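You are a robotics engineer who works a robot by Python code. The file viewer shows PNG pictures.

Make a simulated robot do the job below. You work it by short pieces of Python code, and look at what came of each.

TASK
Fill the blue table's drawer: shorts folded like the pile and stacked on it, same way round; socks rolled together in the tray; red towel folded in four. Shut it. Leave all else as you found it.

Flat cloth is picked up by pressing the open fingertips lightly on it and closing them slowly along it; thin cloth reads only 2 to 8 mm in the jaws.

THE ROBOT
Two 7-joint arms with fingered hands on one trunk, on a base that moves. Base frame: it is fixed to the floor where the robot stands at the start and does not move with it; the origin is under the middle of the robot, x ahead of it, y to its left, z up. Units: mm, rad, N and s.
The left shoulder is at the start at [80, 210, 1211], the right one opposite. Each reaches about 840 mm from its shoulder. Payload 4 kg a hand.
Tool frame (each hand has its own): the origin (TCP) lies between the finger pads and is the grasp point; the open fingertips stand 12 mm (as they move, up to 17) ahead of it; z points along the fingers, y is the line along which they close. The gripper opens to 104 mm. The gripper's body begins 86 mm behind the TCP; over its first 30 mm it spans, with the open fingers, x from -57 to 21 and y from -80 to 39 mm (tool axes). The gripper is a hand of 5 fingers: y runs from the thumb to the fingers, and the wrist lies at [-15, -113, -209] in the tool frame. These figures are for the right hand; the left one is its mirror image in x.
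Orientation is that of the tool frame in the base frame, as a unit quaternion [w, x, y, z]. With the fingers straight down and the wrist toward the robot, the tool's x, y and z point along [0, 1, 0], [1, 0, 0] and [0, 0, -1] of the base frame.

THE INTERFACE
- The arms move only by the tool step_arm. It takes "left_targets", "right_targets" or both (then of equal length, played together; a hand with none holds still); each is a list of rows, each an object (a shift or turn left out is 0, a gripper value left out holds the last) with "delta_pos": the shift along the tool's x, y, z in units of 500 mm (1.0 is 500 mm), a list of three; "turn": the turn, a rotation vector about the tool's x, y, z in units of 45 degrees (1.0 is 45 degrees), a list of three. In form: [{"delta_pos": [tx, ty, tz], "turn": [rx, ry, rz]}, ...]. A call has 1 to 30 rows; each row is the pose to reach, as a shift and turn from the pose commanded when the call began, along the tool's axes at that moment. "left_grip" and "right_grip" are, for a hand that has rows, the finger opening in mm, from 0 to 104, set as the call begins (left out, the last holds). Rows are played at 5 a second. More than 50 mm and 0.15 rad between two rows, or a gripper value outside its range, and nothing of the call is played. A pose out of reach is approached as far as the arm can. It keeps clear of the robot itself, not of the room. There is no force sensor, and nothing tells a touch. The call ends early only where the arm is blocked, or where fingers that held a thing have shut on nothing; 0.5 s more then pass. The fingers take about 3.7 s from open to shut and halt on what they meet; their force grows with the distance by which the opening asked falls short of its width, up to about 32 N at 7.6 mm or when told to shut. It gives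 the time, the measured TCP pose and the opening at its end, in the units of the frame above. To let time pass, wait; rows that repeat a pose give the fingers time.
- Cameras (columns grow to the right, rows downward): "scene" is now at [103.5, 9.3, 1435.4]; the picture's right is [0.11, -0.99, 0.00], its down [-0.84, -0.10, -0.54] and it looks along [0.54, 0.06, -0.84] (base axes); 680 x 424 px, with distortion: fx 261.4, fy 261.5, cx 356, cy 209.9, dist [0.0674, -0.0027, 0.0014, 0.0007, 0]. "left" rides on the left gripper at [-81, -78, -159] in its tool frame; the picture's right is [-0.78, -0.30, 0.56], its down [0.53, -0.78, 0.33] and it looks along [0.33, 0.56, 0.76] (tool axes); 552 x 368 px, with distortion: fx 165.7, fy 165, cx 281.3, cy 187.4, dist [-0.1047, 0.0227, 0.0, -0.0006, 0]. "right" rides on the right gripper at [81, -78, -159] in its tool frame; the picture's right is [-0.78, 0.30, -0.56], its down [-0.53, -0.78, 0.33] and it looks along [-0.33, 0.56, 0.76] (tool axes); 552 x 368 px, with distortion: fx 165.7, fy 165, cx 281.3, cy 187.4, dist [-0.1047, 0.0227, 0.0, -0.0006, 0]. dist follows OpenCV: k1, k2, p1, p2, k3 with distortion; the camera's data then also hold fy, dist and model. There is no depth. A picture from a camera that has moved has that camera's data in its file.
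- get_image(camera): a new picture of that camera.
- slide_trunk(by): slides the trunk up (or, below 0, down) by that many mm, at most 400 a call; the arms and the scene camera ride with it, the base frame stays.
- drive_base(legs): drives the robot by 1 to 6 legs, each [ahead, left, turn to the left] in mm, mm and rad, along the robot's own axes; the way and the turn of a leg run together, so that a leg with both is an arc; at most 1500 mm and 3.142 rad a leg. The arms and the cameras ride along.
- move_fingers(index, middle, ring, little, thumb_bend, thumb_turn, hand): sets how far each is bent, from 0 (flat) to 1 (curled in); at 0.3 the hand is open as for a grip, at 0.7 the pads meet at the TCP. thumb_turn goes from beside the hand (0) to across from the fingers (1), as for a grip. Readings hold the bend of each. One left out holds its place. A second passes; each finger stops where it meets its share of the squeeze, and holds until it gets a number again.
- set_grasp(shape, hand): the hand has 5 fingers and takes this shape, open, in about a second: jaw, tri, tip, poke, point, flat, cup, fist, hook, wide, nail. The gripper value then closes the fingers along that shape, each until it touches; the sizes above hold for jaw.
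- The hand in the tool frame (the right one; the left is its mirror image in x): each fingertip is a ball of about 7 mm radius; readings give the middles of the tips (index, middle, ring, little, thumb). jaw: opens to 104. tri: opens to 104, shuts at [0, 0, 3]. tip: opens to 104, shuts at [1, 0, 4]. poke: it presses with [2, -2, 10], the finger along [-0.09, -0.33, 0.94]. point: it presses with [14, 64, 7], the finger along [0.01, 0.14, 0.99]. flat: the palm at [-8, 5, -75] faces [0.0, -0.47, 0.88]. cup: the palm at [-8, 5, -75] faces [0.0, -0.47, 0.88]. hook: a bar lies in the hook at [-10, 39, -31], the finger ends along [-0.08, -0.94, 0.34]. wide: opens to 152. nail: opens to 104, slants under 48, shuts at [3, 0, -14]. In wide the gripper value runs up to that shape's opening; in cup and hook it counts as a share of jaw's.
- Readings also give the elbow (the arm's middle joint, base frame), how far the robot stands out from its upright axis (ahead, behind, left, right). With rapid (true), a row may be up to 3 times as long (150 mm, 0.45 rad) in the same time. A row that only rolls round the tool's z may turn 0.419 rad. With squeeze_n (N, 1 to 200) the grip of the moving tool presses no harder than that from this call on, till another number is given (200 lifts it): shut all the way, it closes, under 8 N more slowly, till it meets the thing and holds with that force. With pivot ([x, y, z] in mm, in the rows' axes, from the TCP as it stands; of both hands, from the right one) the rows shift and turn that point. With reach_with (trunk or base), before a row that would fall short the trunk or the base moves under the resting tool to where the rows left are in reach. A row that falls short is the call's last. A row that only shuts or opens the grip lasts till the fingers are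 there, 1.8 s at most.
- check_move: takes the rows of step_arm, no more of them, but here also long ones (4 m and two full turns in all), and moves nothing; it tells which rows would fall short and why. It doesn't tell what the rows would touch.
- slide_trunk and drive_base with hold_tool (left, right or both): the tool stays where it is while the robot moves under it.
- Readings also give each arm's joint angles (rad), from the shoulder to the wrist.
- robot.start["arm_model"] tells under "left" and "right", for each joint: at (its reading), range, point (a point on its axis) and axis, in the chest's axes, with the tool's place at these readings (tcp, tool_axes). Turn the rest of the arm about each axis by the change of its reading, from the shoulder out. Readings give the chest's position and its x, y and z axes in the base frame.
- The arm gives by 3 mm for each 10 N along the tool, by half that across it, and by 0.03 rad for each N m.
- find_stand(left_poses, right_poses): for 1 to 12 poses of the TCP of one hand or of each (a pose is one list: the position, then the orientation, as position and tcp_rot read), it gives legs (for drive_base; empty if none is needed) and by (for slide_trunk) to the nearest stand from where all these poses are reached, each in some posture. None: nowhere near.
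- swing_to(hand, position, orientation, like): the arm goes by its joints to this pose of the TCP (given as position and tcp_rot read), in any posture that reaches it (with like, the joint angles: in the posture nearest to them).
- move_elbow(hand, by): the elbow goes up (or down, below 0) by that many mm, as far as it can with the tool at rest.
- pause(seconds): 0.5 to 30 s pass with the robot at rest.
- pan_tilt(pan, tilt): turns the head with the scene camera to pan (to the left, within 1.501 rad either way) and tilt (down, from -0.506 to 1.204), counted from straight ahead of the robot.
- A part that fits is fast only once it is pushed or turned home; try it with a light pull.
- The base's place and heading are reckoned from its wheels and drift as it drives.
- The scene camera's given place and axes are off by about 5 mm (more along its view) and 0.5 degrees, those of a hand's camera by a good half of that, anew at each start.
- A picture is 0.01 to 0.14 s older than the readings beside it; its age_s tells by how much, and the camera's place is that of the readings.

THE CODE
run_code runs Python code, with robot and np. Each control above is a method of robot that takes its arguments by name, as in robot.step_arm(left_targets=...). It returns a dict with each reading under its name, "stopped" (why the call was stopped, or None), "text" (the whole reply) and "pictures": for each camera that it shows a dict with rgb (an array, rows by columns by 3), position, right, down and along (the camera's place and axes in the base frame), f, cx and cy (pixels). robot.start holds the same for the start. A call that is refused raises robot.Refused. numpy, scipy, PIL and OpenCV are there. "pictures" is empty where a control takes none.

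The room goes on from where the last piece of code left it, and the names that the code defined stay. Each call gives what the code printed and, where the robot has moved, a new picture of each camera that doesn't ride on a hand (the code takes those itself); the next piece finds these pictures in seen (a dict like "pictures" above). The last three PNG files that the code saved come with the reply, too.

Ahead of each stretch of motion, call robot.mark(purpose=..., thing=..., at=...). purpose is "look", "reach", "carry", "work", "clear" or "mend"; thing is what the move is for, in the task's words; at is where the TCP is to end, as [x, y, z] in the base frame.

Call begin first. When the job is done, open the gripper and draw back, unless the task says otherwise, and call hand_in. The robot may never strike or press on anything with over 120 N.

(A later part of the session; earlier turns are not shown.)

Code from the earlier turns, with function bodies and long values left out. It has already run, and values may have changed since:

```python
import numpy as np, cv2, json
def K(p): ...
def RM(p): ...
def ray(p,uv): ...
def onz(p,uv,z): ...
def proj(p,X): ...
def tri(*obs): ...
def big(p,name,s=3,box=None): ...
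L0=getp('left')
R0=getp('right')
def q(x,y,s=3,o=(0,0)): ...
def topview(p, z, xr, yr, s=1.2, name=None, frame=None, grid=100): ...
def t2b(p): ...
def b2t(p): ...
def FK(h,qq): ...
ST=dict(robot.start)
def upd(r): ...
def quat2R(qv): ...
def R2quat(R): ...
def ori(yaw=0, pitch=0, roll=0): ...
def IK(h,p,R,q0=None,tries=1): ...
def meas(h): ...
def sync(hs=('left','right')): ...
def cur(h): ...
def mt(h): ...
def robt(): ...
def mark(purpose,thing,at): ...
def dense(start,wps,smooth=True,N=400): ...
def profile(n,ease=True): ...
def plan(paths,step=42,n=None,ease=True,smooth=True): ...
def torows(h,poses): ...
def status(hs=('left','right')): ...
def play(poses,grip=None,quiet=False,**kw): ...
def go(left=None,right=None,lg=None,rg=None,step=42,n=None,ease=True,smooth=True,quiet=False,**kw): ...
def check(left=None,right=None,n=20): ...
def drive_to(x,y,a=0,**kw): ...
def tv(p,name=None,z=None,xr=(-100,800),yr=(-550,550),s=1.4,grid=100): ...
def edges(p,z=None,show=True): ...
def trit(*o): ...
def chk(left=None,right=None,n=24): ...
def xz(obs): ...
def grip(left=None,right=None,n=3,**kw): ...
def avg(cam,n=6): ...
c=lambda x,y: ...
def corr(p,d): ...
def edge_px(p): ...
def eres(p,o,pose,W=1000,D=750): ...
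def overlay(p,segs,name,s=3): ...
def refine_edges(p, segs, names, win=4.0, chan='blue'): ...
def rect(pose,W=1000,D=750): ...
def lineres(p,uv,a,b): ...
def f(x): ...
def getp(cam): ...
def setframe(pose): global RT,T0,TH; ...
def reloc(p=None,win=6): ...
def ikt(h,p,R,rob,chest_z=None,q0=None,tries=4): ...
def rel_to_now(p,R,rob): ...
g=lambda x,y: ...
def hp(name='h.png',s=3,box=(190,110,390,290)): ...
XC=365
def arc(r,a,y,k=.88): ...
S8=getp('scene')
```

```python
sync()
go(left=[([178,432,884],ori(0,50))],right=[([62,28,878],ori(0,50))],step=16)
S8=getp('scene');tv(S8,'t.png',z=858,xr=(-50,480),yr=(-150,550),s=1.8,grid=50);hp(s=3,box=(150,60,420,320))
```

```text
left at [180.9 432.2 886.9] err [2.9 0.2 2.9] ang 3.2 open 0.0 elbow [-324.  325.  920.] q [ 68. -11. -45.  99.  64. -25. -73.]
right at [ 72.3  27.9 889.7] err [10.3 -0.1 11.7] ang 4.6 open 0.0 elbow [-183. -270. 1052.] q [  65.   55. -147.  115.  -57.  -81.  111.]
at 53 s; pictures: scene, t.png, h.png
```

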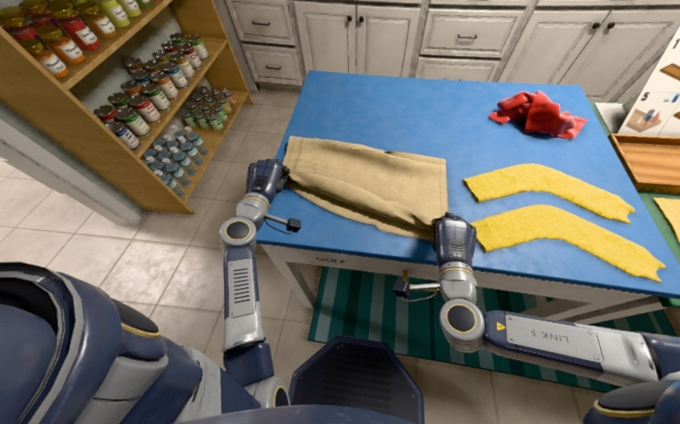

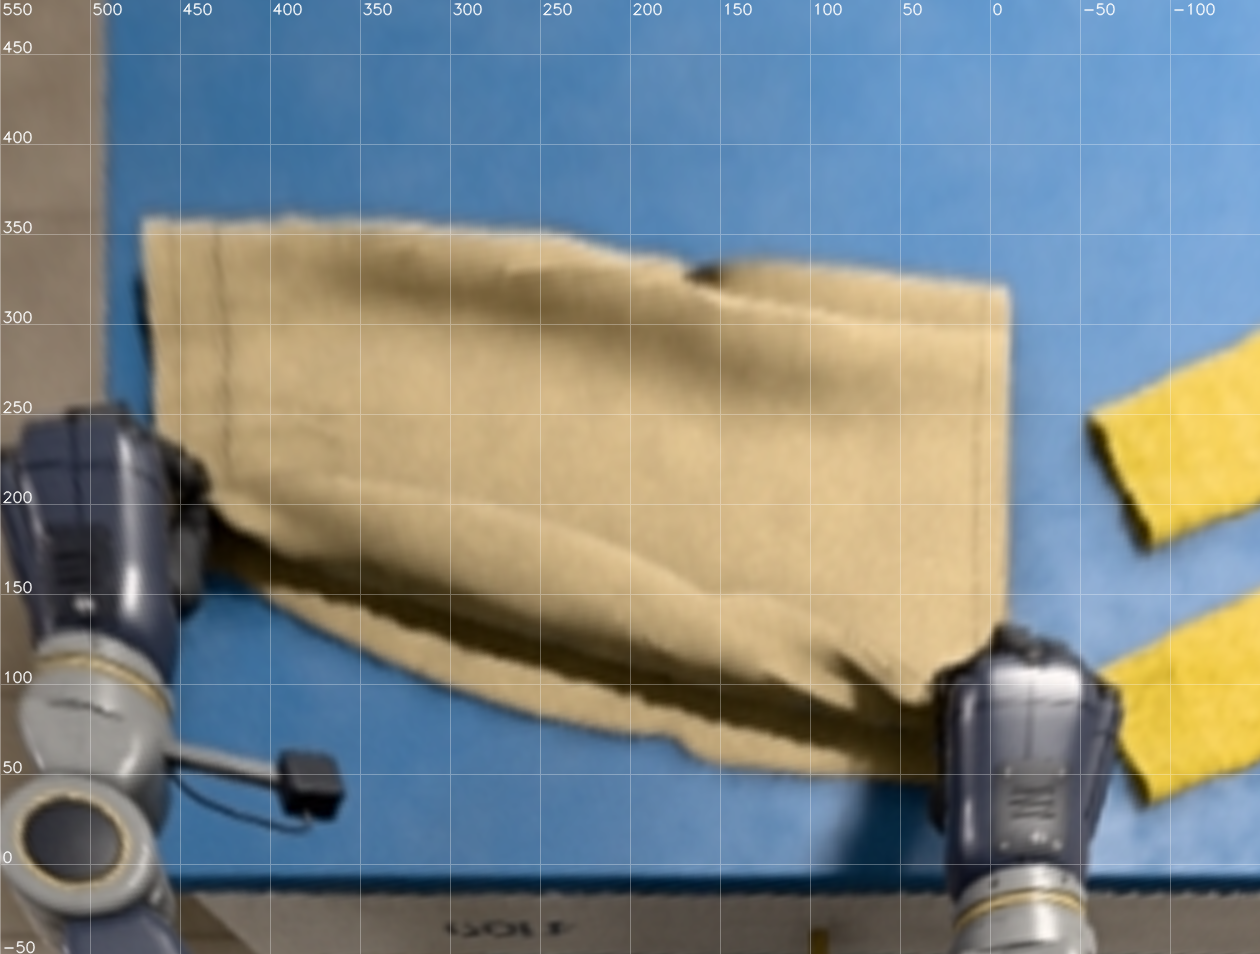

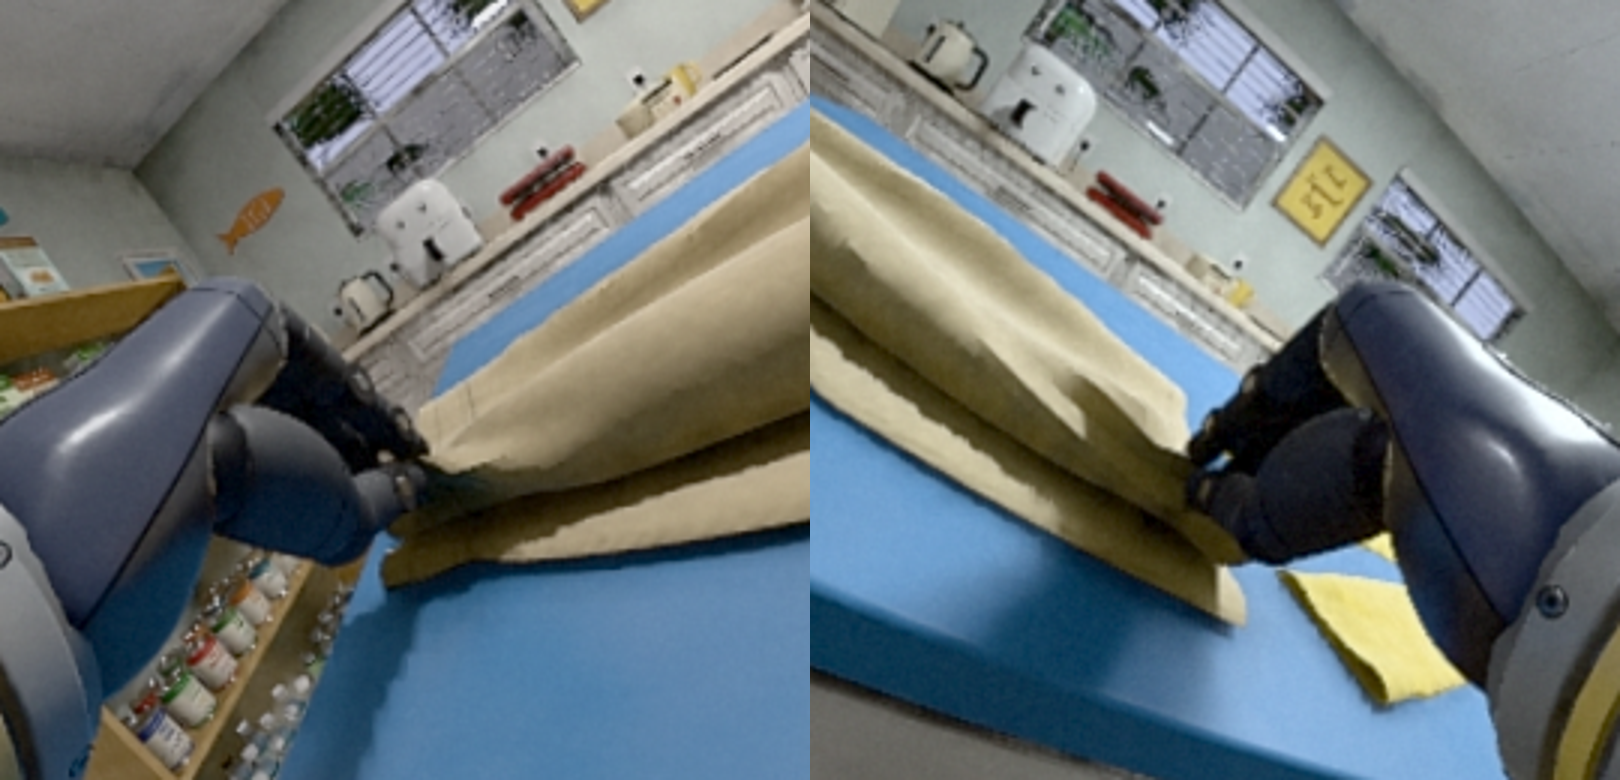

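```python
def refresh():
    r=robot.get_image(camera='scene')
    if 'left_position' in r: upd(r)
    return r
r=refresh();print([k for k in r.keys()]);status()
big(getp('right'),'r.png',2.5)
```

```text
['stopped', 'text', 'taken', 'pictures']
left at [180.9 432.2 886.9] err [2.9 0.2 2.9] ang 3.2 open 0.0 elbow [-324.  325.  920.] q [ 68. -11. -45.  99.  64. -25. -73.]
right at [ 72.3  27.9 889.7] err [10.3 -0.1 11.7] ang 4.6 open 0.0 elbow [-183. -270. 1052.] q [  65.   55. -147.  115.  -57.  -81.  111.]
at 53 s; pictures: r.png
```

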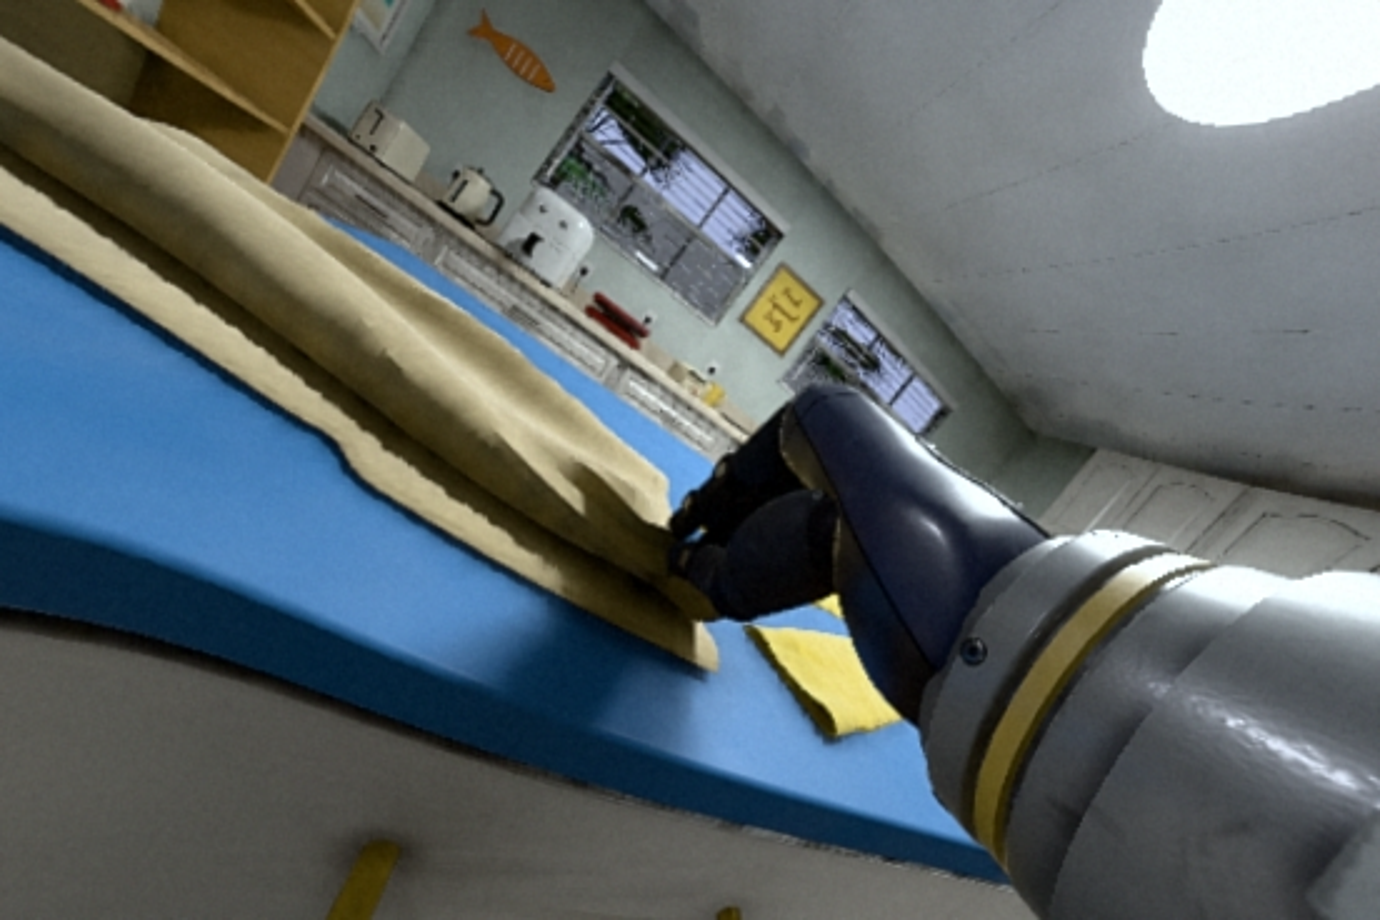

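```python
def refresh(hs=('left','right')):
    for h in hs:
        p=robot.get_image(camera=h)['pictures'][h];Rc,tc=MOUNT[h];R=RM(p).T@Rc.T
        ST[h+'_position']=list(np.array(p['position'])-R@tc);ST[h+'_tcp_rot']=R2quat(R)
MOUNT={}
for h,p in (('left',L0),('right',R0)):
    P=np.array(robot.start[h+'_position']);R=quat2R(robot.start[h+'_tcp_rot'])
    MOUNT[h]=(R.T@RM(p).T,R.T@(p['position']-P))
refresh();status()
mark('clear','shorts',[120,432,940])
go(left=[([177,432,886],ori(0,48))],right=[([66,28,884],ori(0,46))],lg=30,rg=30,n=4,quiet=True)
go(left=[([150,434,900],ori(0,42)),([110,440,960],ori(0,25))],right=[([40,28,898],ori(0,42)),([10,10,960],ori(0,30))],step=30)
S9=getp('scene');tv(S9,'t.png',z=858,xr=(-50,480),yr=(-150,550),s=1.8,grid=50);hp(s=3,box=(150,60,420,320))
```

```text
left at [180.8 432.3 887.2] err [2.8 0.3 3.2] ang 3.3 open 0.0 elbow [-324.  325.  920.] q [ 68. -11. -45.  99.  64. -25. -73.]
right at [ 73.2  27.8 889.6] err [11.2 -0.2 11.6] ang 4.6 open 0.0 elbow [-183. -270. 1052.] q [  65.   55. -147.  115.  -57.  -81.  111.]
left at [117.4 439.8 966.7] err [ 7.4 -0.2  6.7] ang 3.1 open 28.8 elbow [-287.  432.  915.] q [ 73.  10. -59. 124.  18. -70.  -6.]
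right at [ 27.6   9.4 976.5] err [17.6 -0.6 16.5] ang 4.7 open 31.5 elbow [-199. -303. 1103.] q [  70.   67. -125.  143.  -13.  -82.   85.]
at 56 s; pictures: scene, t.png, h.png
```

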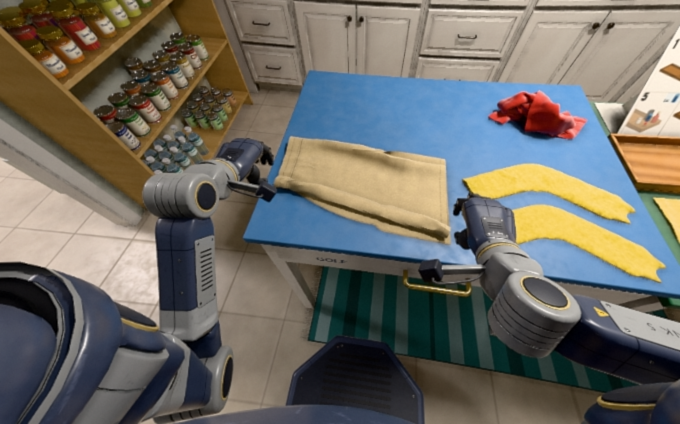

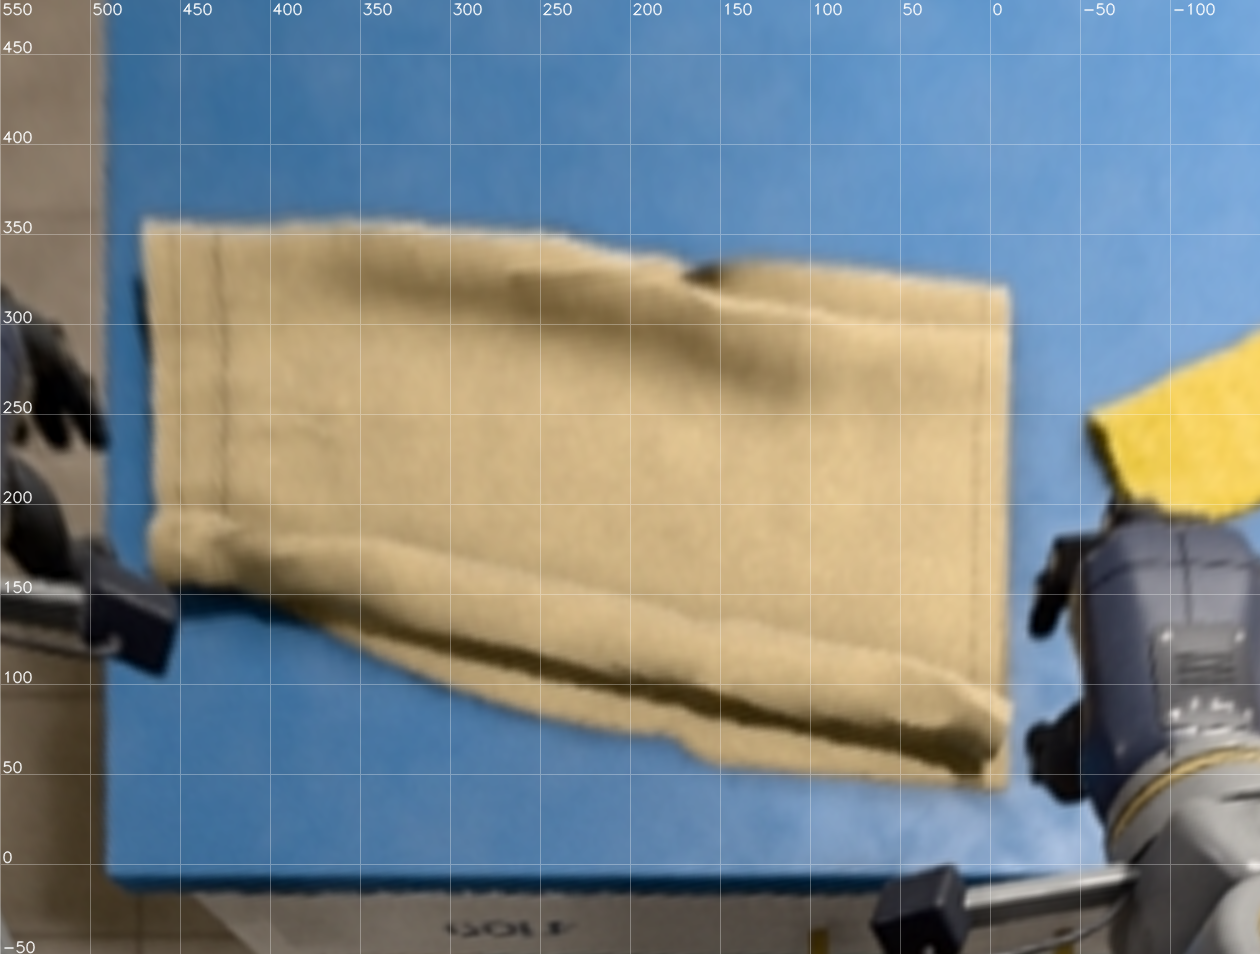

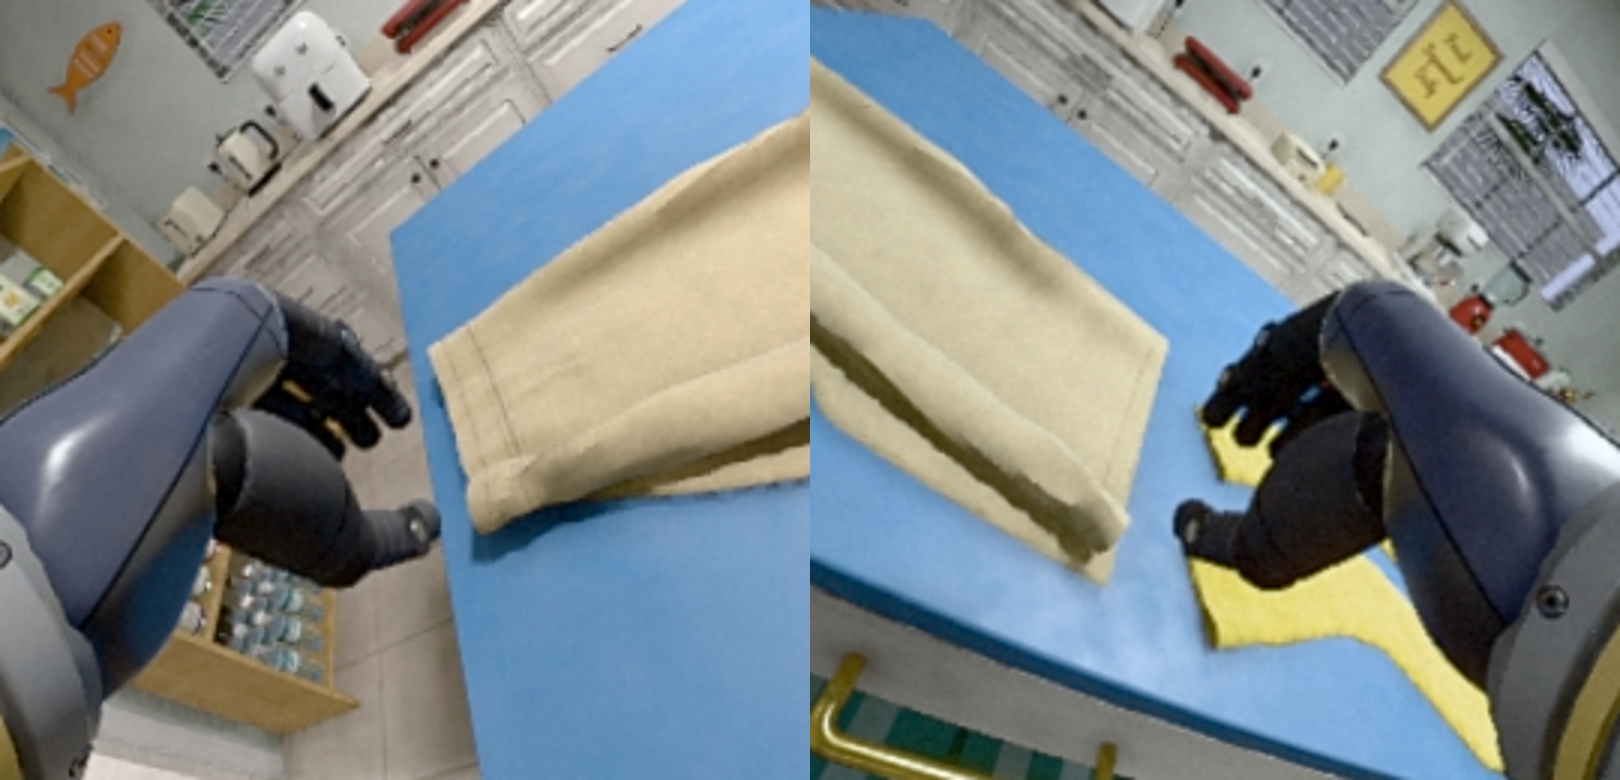

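```python
KNOWN=('clock','left_','right_','trunk travel','robot x','stands out','chest ','head pan')
def upd(r):
    global LAST
    LAST=r
    for k,v in r.items():
        if k not in('pictures','text'): ST[k]=v
    ex=[l for l in r['text'].split('\n') if l.strip() and not l.startswith(KNOWN)]
    if ex: print('MSG:',' | '.join(ex)[:500])
    return r
refresh();sync();status()
S9=avg('scene',4);L9=getp('left');R9=getp('right');big(L9,'l.png',3);big(R9,'r.png',3);big(S9,'c.png',8,(260,120,470,260))
```

```text
left at [117.3 440.1 966.9] err [0. 0. 0.] ang 0.0 open 28.8 elbow [-287.  432.  915.] q [ 73.  10. -59. 124.  18. -70.  -6.]
right at [ 27.8   9.5 976.3] err [0. 0. 0.] ang 0.0 open 31.5 elbow [-199. -303. 1103.] q [  70.   67. -125.  143.  -13.  -82.   85.]
at 56 s; pictures: l.png, r.png, c.png
```

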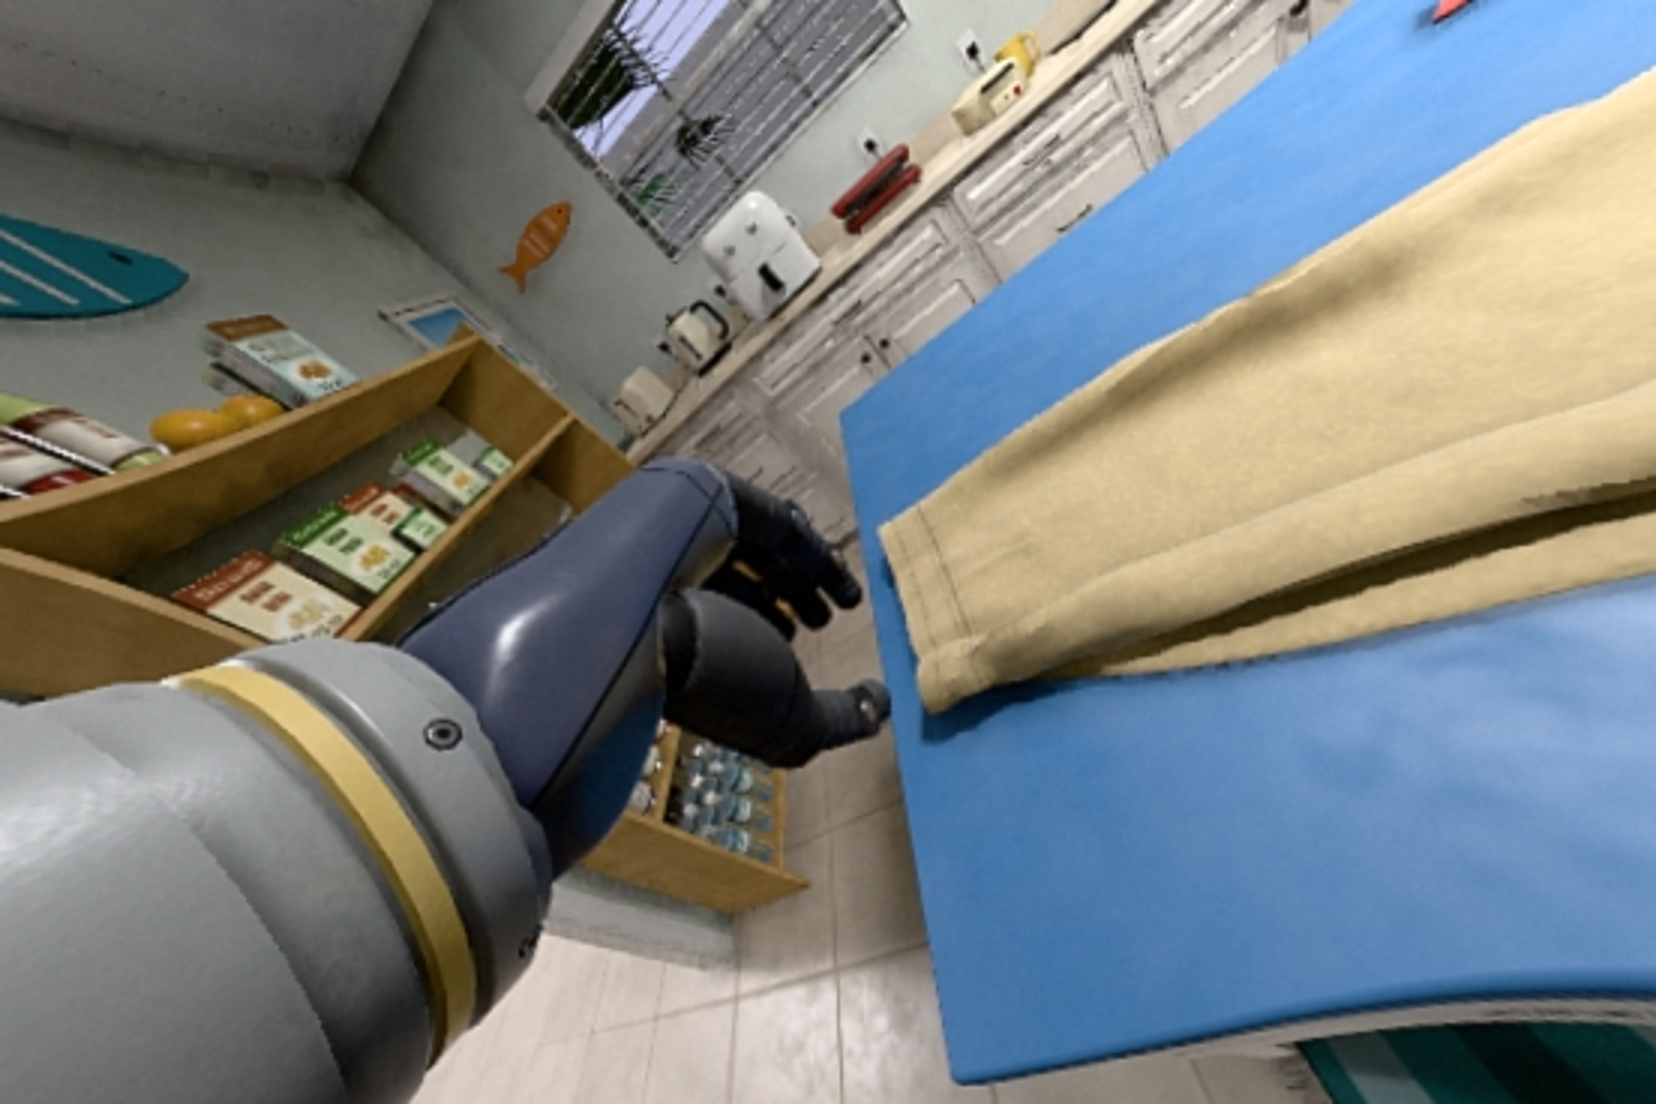

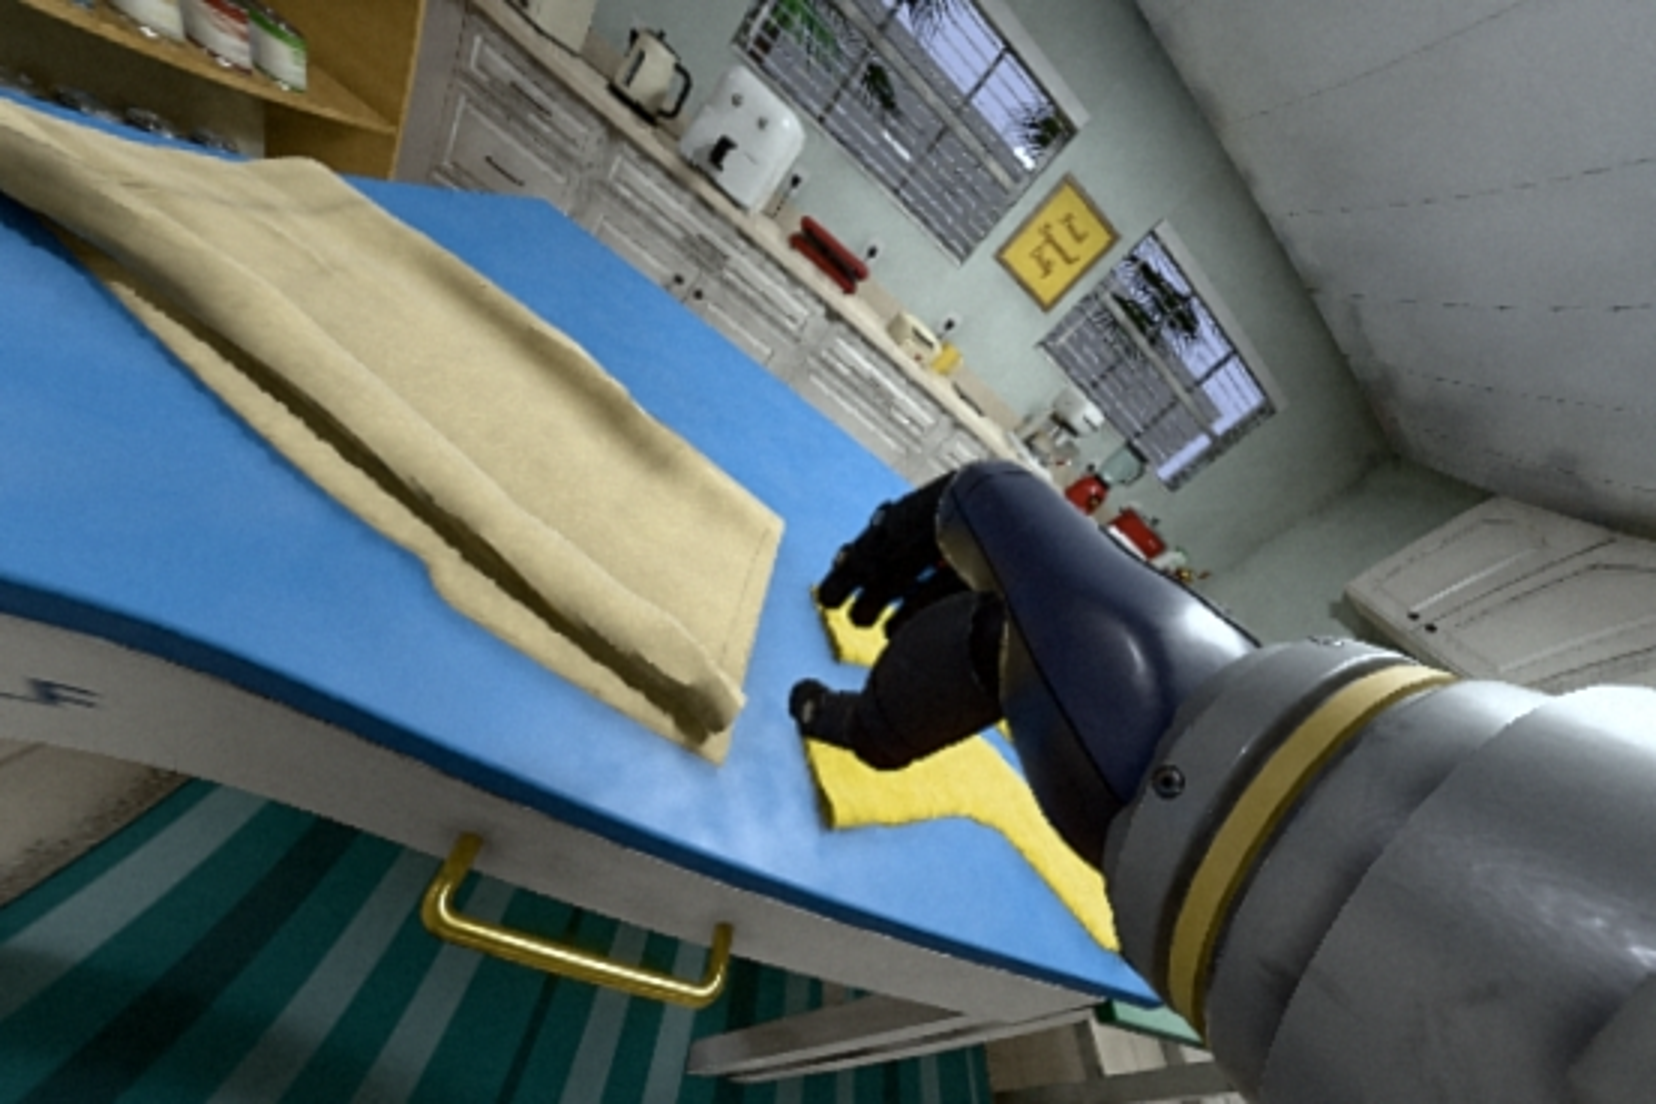

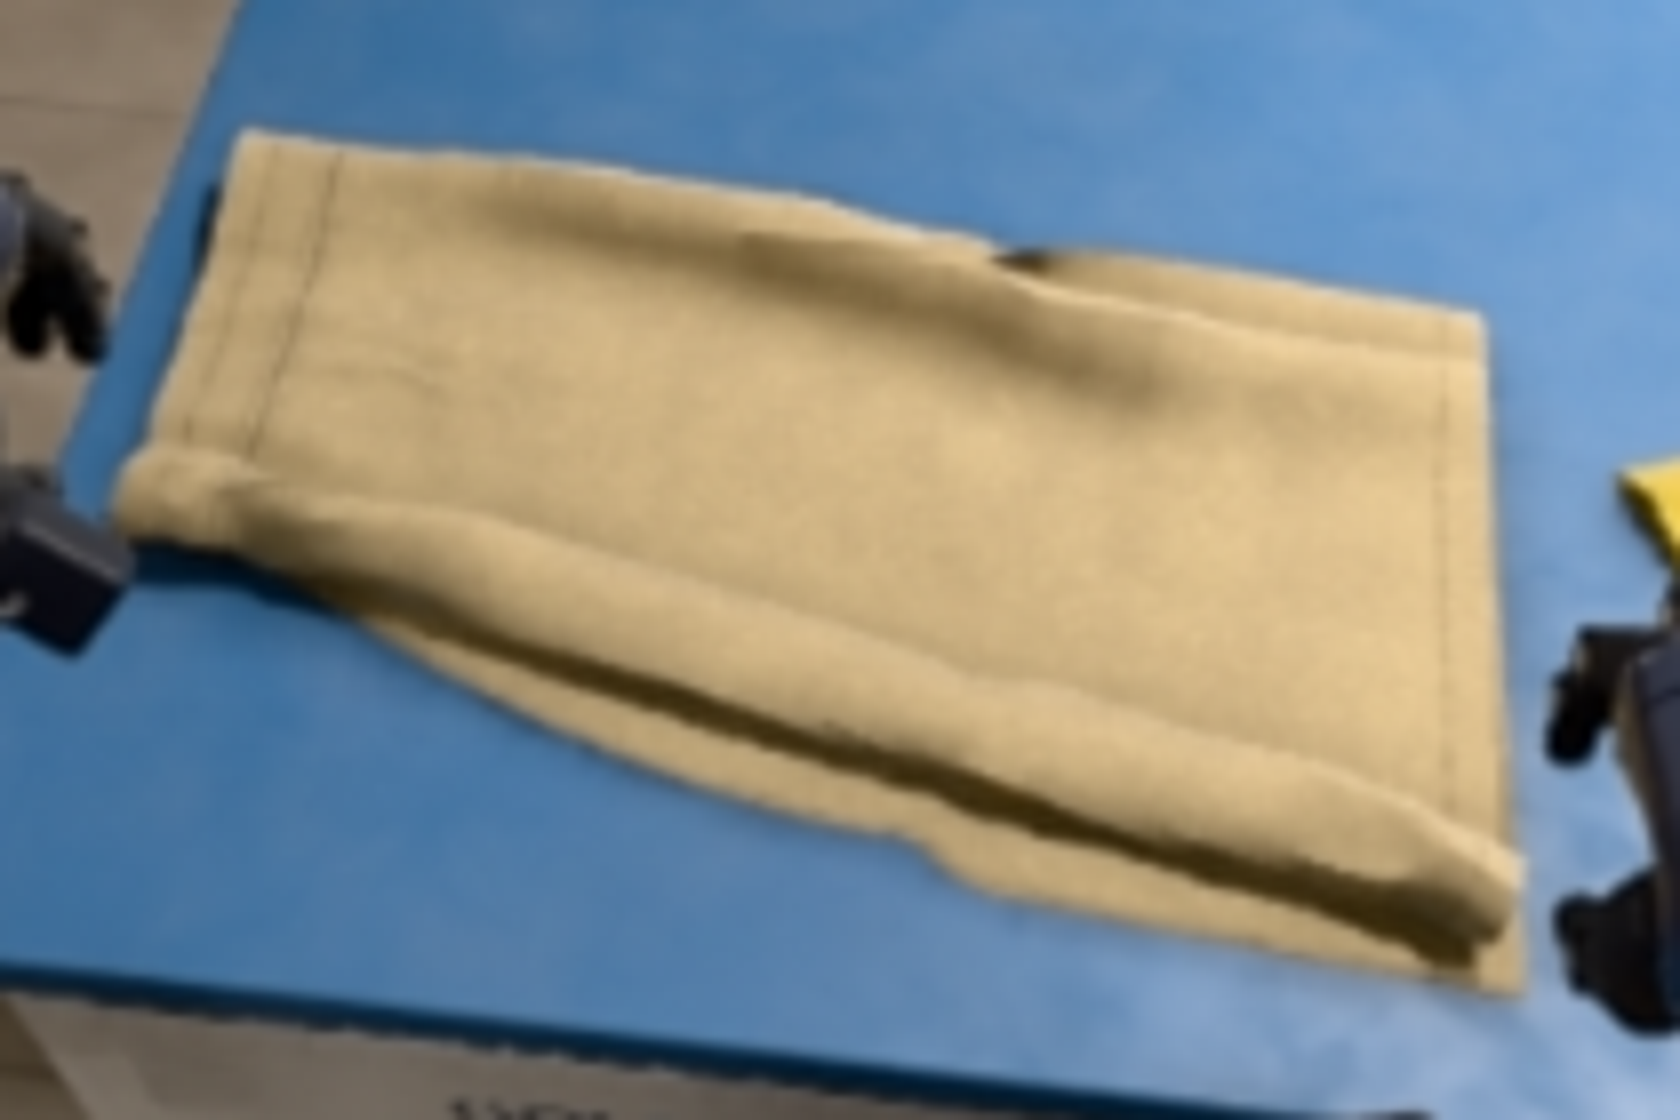

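```python
c=lambda x,y:q(x,y,8,(260,120))
print('tail hem corner',trit((S9,c(1522,858)),(R9,q(745,700))))
print('inner hem corner',trit((S9,c(1488,358)),(R9,q(783,522))))
print('waist fold corner',trit((S9,c(245,130)),(L9,q(878,529)),(R9,q(305,157))))
print('tail waist corner',trit((S9,c(140,460)),(L9,q(917,665))))
# the tail's edge as a curve: intersect scene rays with the sheet of rays of a hand camera
def curve(pa,A,pb,B):
    B=np.array(B,float);t=np.linspace(0,len(B)-1,300);Bd=np.c_[np.interp(t,range(len(B)),B[:,0]),np.interp(t,range(len(B)),B[:,1])]
    for a in A:
        rs=[tri((pa,a),(pb,b)) for b in Bd];i=int(np.argmin([r[1][0] for r in rs]));print(b2t(rs[i][0]),rs[i][1][0])
curve(S9,[c(470,513),c(700,590),c(900,655),c(1200,735),c(1350,782)],R9,[q(*u) for u in [(130,175),(200,225),(280,292),(400,395),(500,492),(600,568),(680,622),(745,700)]])
```

```text
tail hem corner (array([ 91.3, -13.1, 854.3]), [0.0, 0.0])
inner hem corner (array([286.7,  -5. , 870. ]), [2.9, 2.9])
waist fold corner (array([336.5, 463.5, 872.7]), [4.3, 0.3, 4.6])
tail waist corner (array([168. , 450.6, 885.7]), [1.3, 1.3])
[170.  338.6 872.1] 0.1
[145.7 255.6 875.4] 0.2
[137.2 187.7 862.5] 0.2
[117.9  88.5 863.9] 0.2
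[ 98.5  44.3 876.2] 0.2
at 56 s; pictures: none, as the robot has not moved
```

```python
mark('mend','shorts',[150,378,868])
go(left=[([152,385,915],ori(0,3)),([155,380,868],ori(0,0))],right=[([95,90,915],ori(0,3)),([100,98,867],ori(0,0))],lg=80,rg=80,n=10)
hp('h0.png',s=3,box=(150,80,420,320))
go(left=[([108,380,868],None)],right=[([50,98,867],None)],step=14)
hp(s=3,box=(150,80,420,320));big(getp('scene'),'c.png',6,(230,110,500,270))
```

```text
MSG: left joints allow a turn about the tool's z of: [3.316, -1.222] | right joints allow a turn about the tool's z of: [1.92, -3.84]
left at [155.7 380.2 867.6] err [ 0.7  0.2 -0.4] ang 0.3 open 82.0 elbow [-210.  494.  941.] q [ 48.  28. -61. 101.  14. -78.  19.]
right at [ 99.4  98.8 866.5] err [-0.6  0.8 -0.5] ang 0.2 open 79.8 elbow [ -95. -205. 1048.] q [ 38.  56. -98. 108.  20. -82.  74.]
MSG: left joints allow a turn about the tool's z of: [3.665, -1.222] | right joints allow a turn about the tool's z of: [1.571, -1.047]
left at [108.9 380.2 867.7] err [ 0.9  0.2 -0.3] ang 0.4 open 82.0 elbow [-257.  467.  923.] q [ 59.  18. -66. 111.   9. -81.  13.]
right at [ 49.9  98.8 866.6] err [-0.1  0.8 -0.4] ang 0.3 open 79.8 elbow [-109. -212. 1041.] q [  41.   54. -105.  117.   15.  -87.   79.]
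at 60 s; pictures: scene, h0.png, h.png, c.png
```

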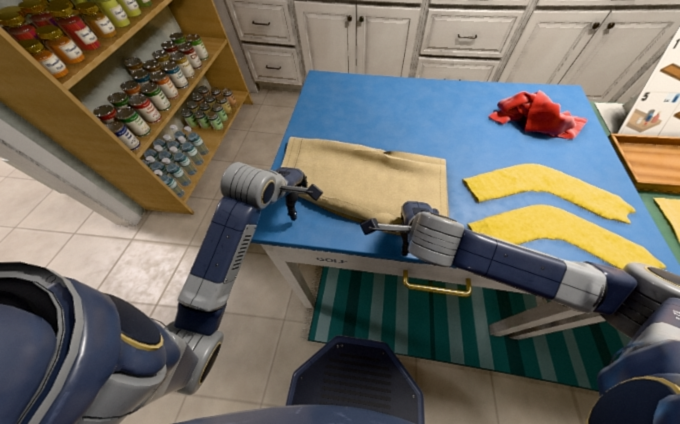

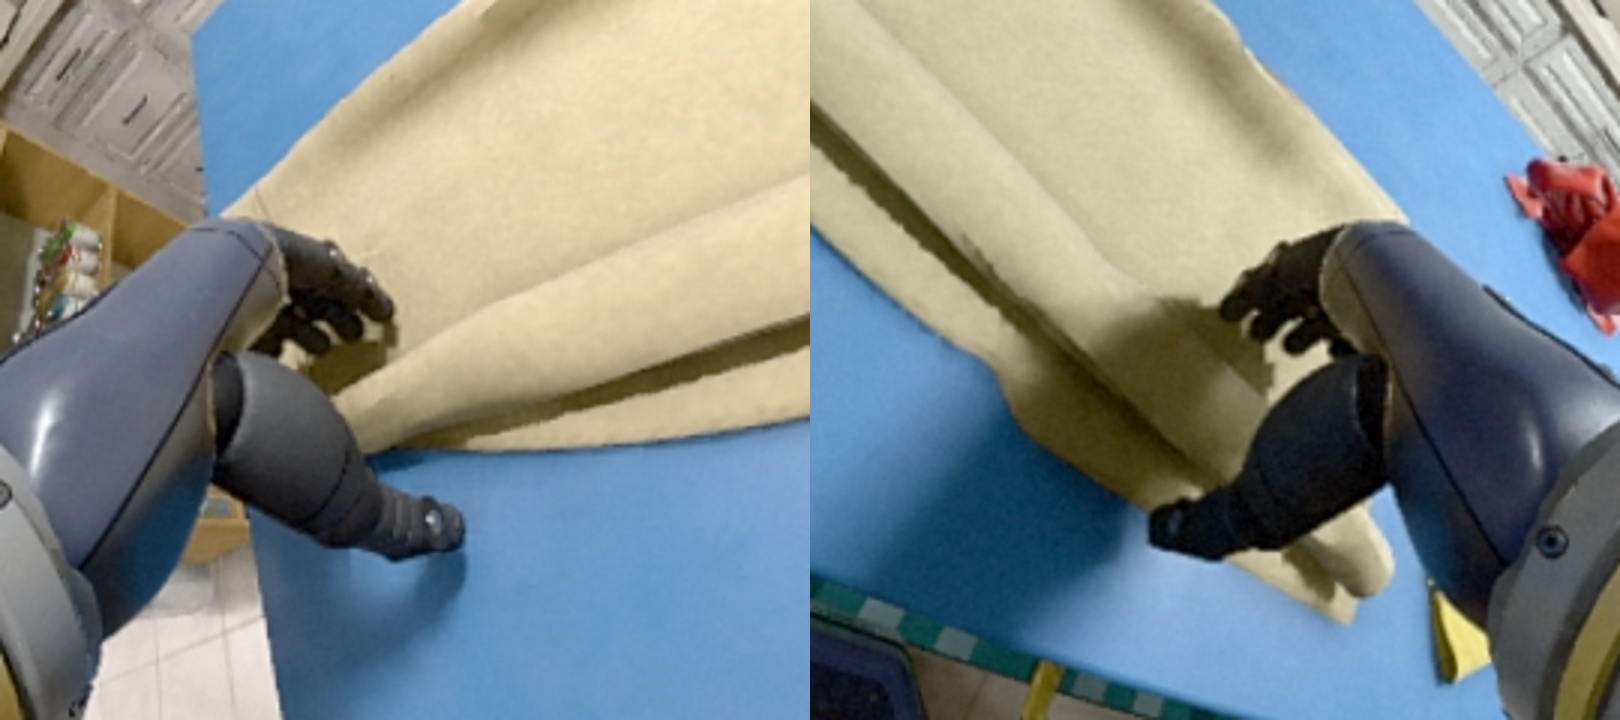

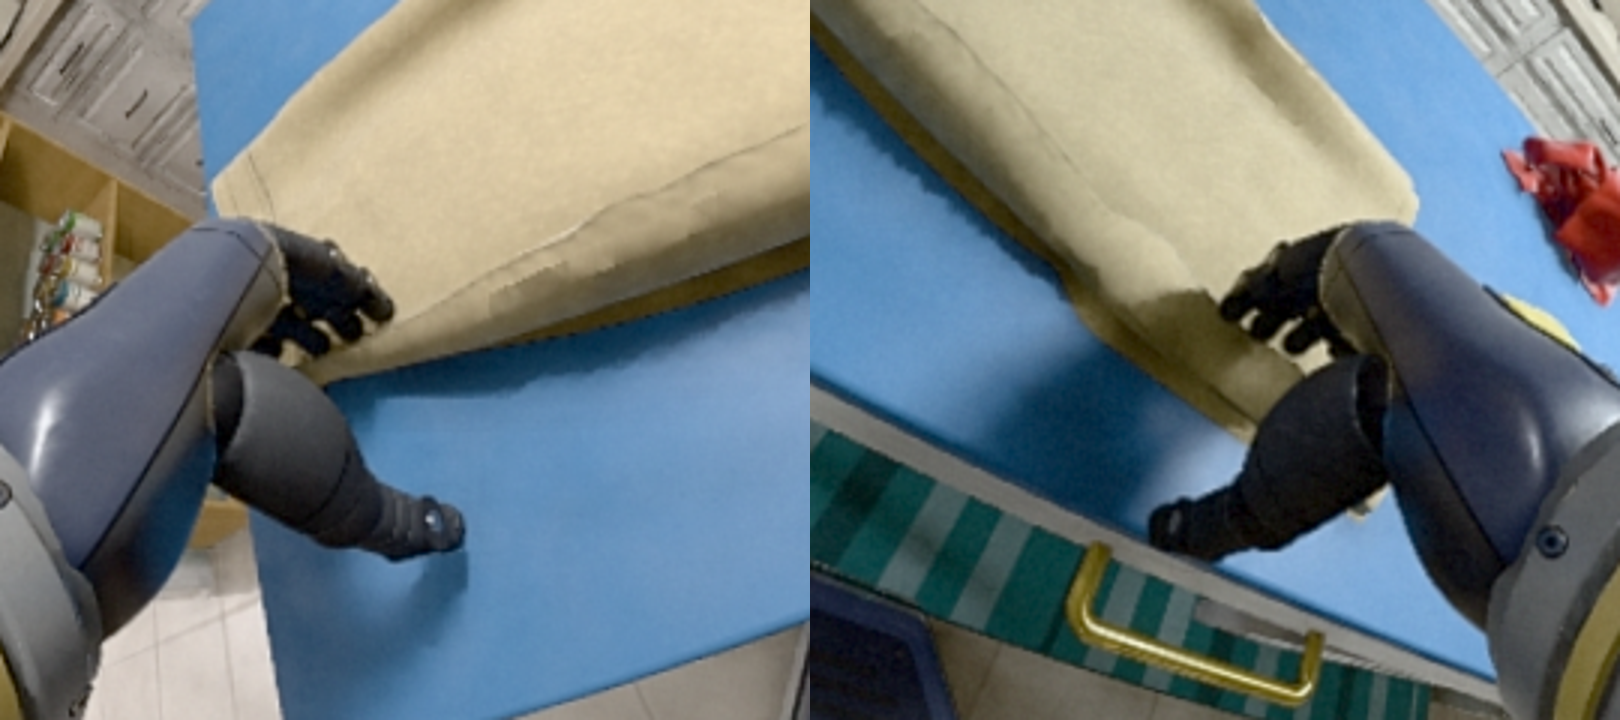

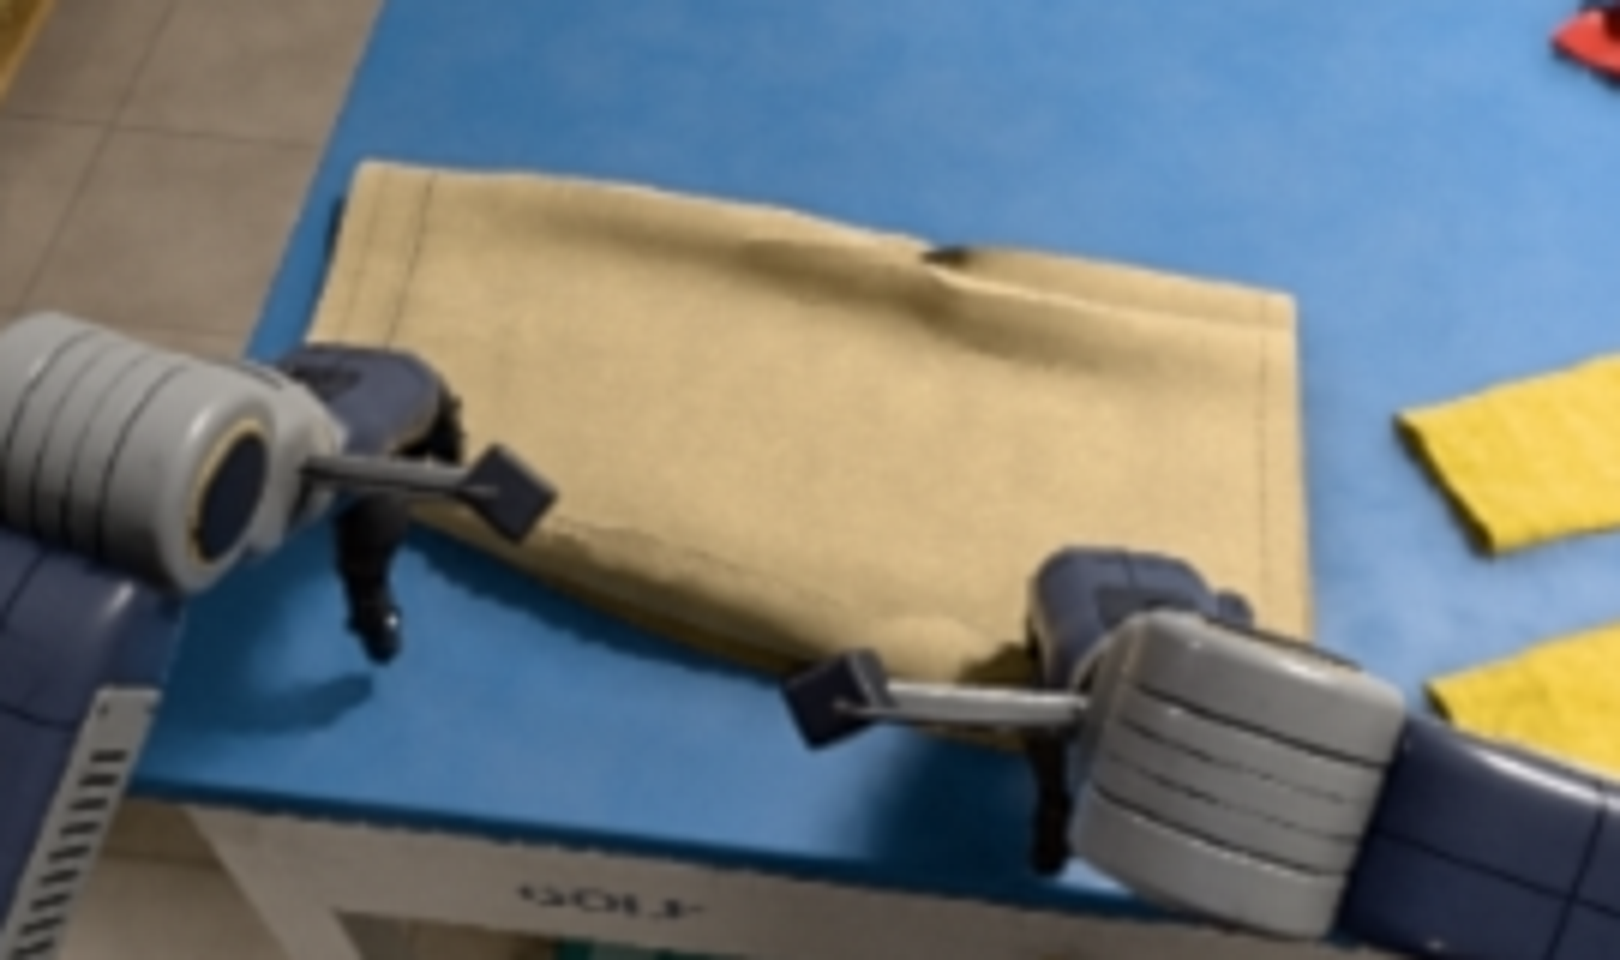

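```python
KNOWN=KNOWN+('left joints allow','right joints allow')
go(left=[([112,380,875],None),([140,380,876],None)],right=[([52,98,874],None),([78,98,875],None)],lg=0,rg=0,n=15,ease=False)
hp(s=4)
```

```text
left at [141.1 380.8 876. ] err [1.1 0.8 0. ] ang 0.3 open 0.0 elbow [-219.  493.  938.] q [ 51.  26. -62. 105.  14. -80.  18.]
right at [ 78.3  99.4 875.4] err [0.3 1.4 0.4] ang 0.3 open 0.0 elbow [ -99. -208. 1046.] q [ 39.  56. -99. 113.  19. -85.  75.]
at 64 s; pictures: scene, h.png
```

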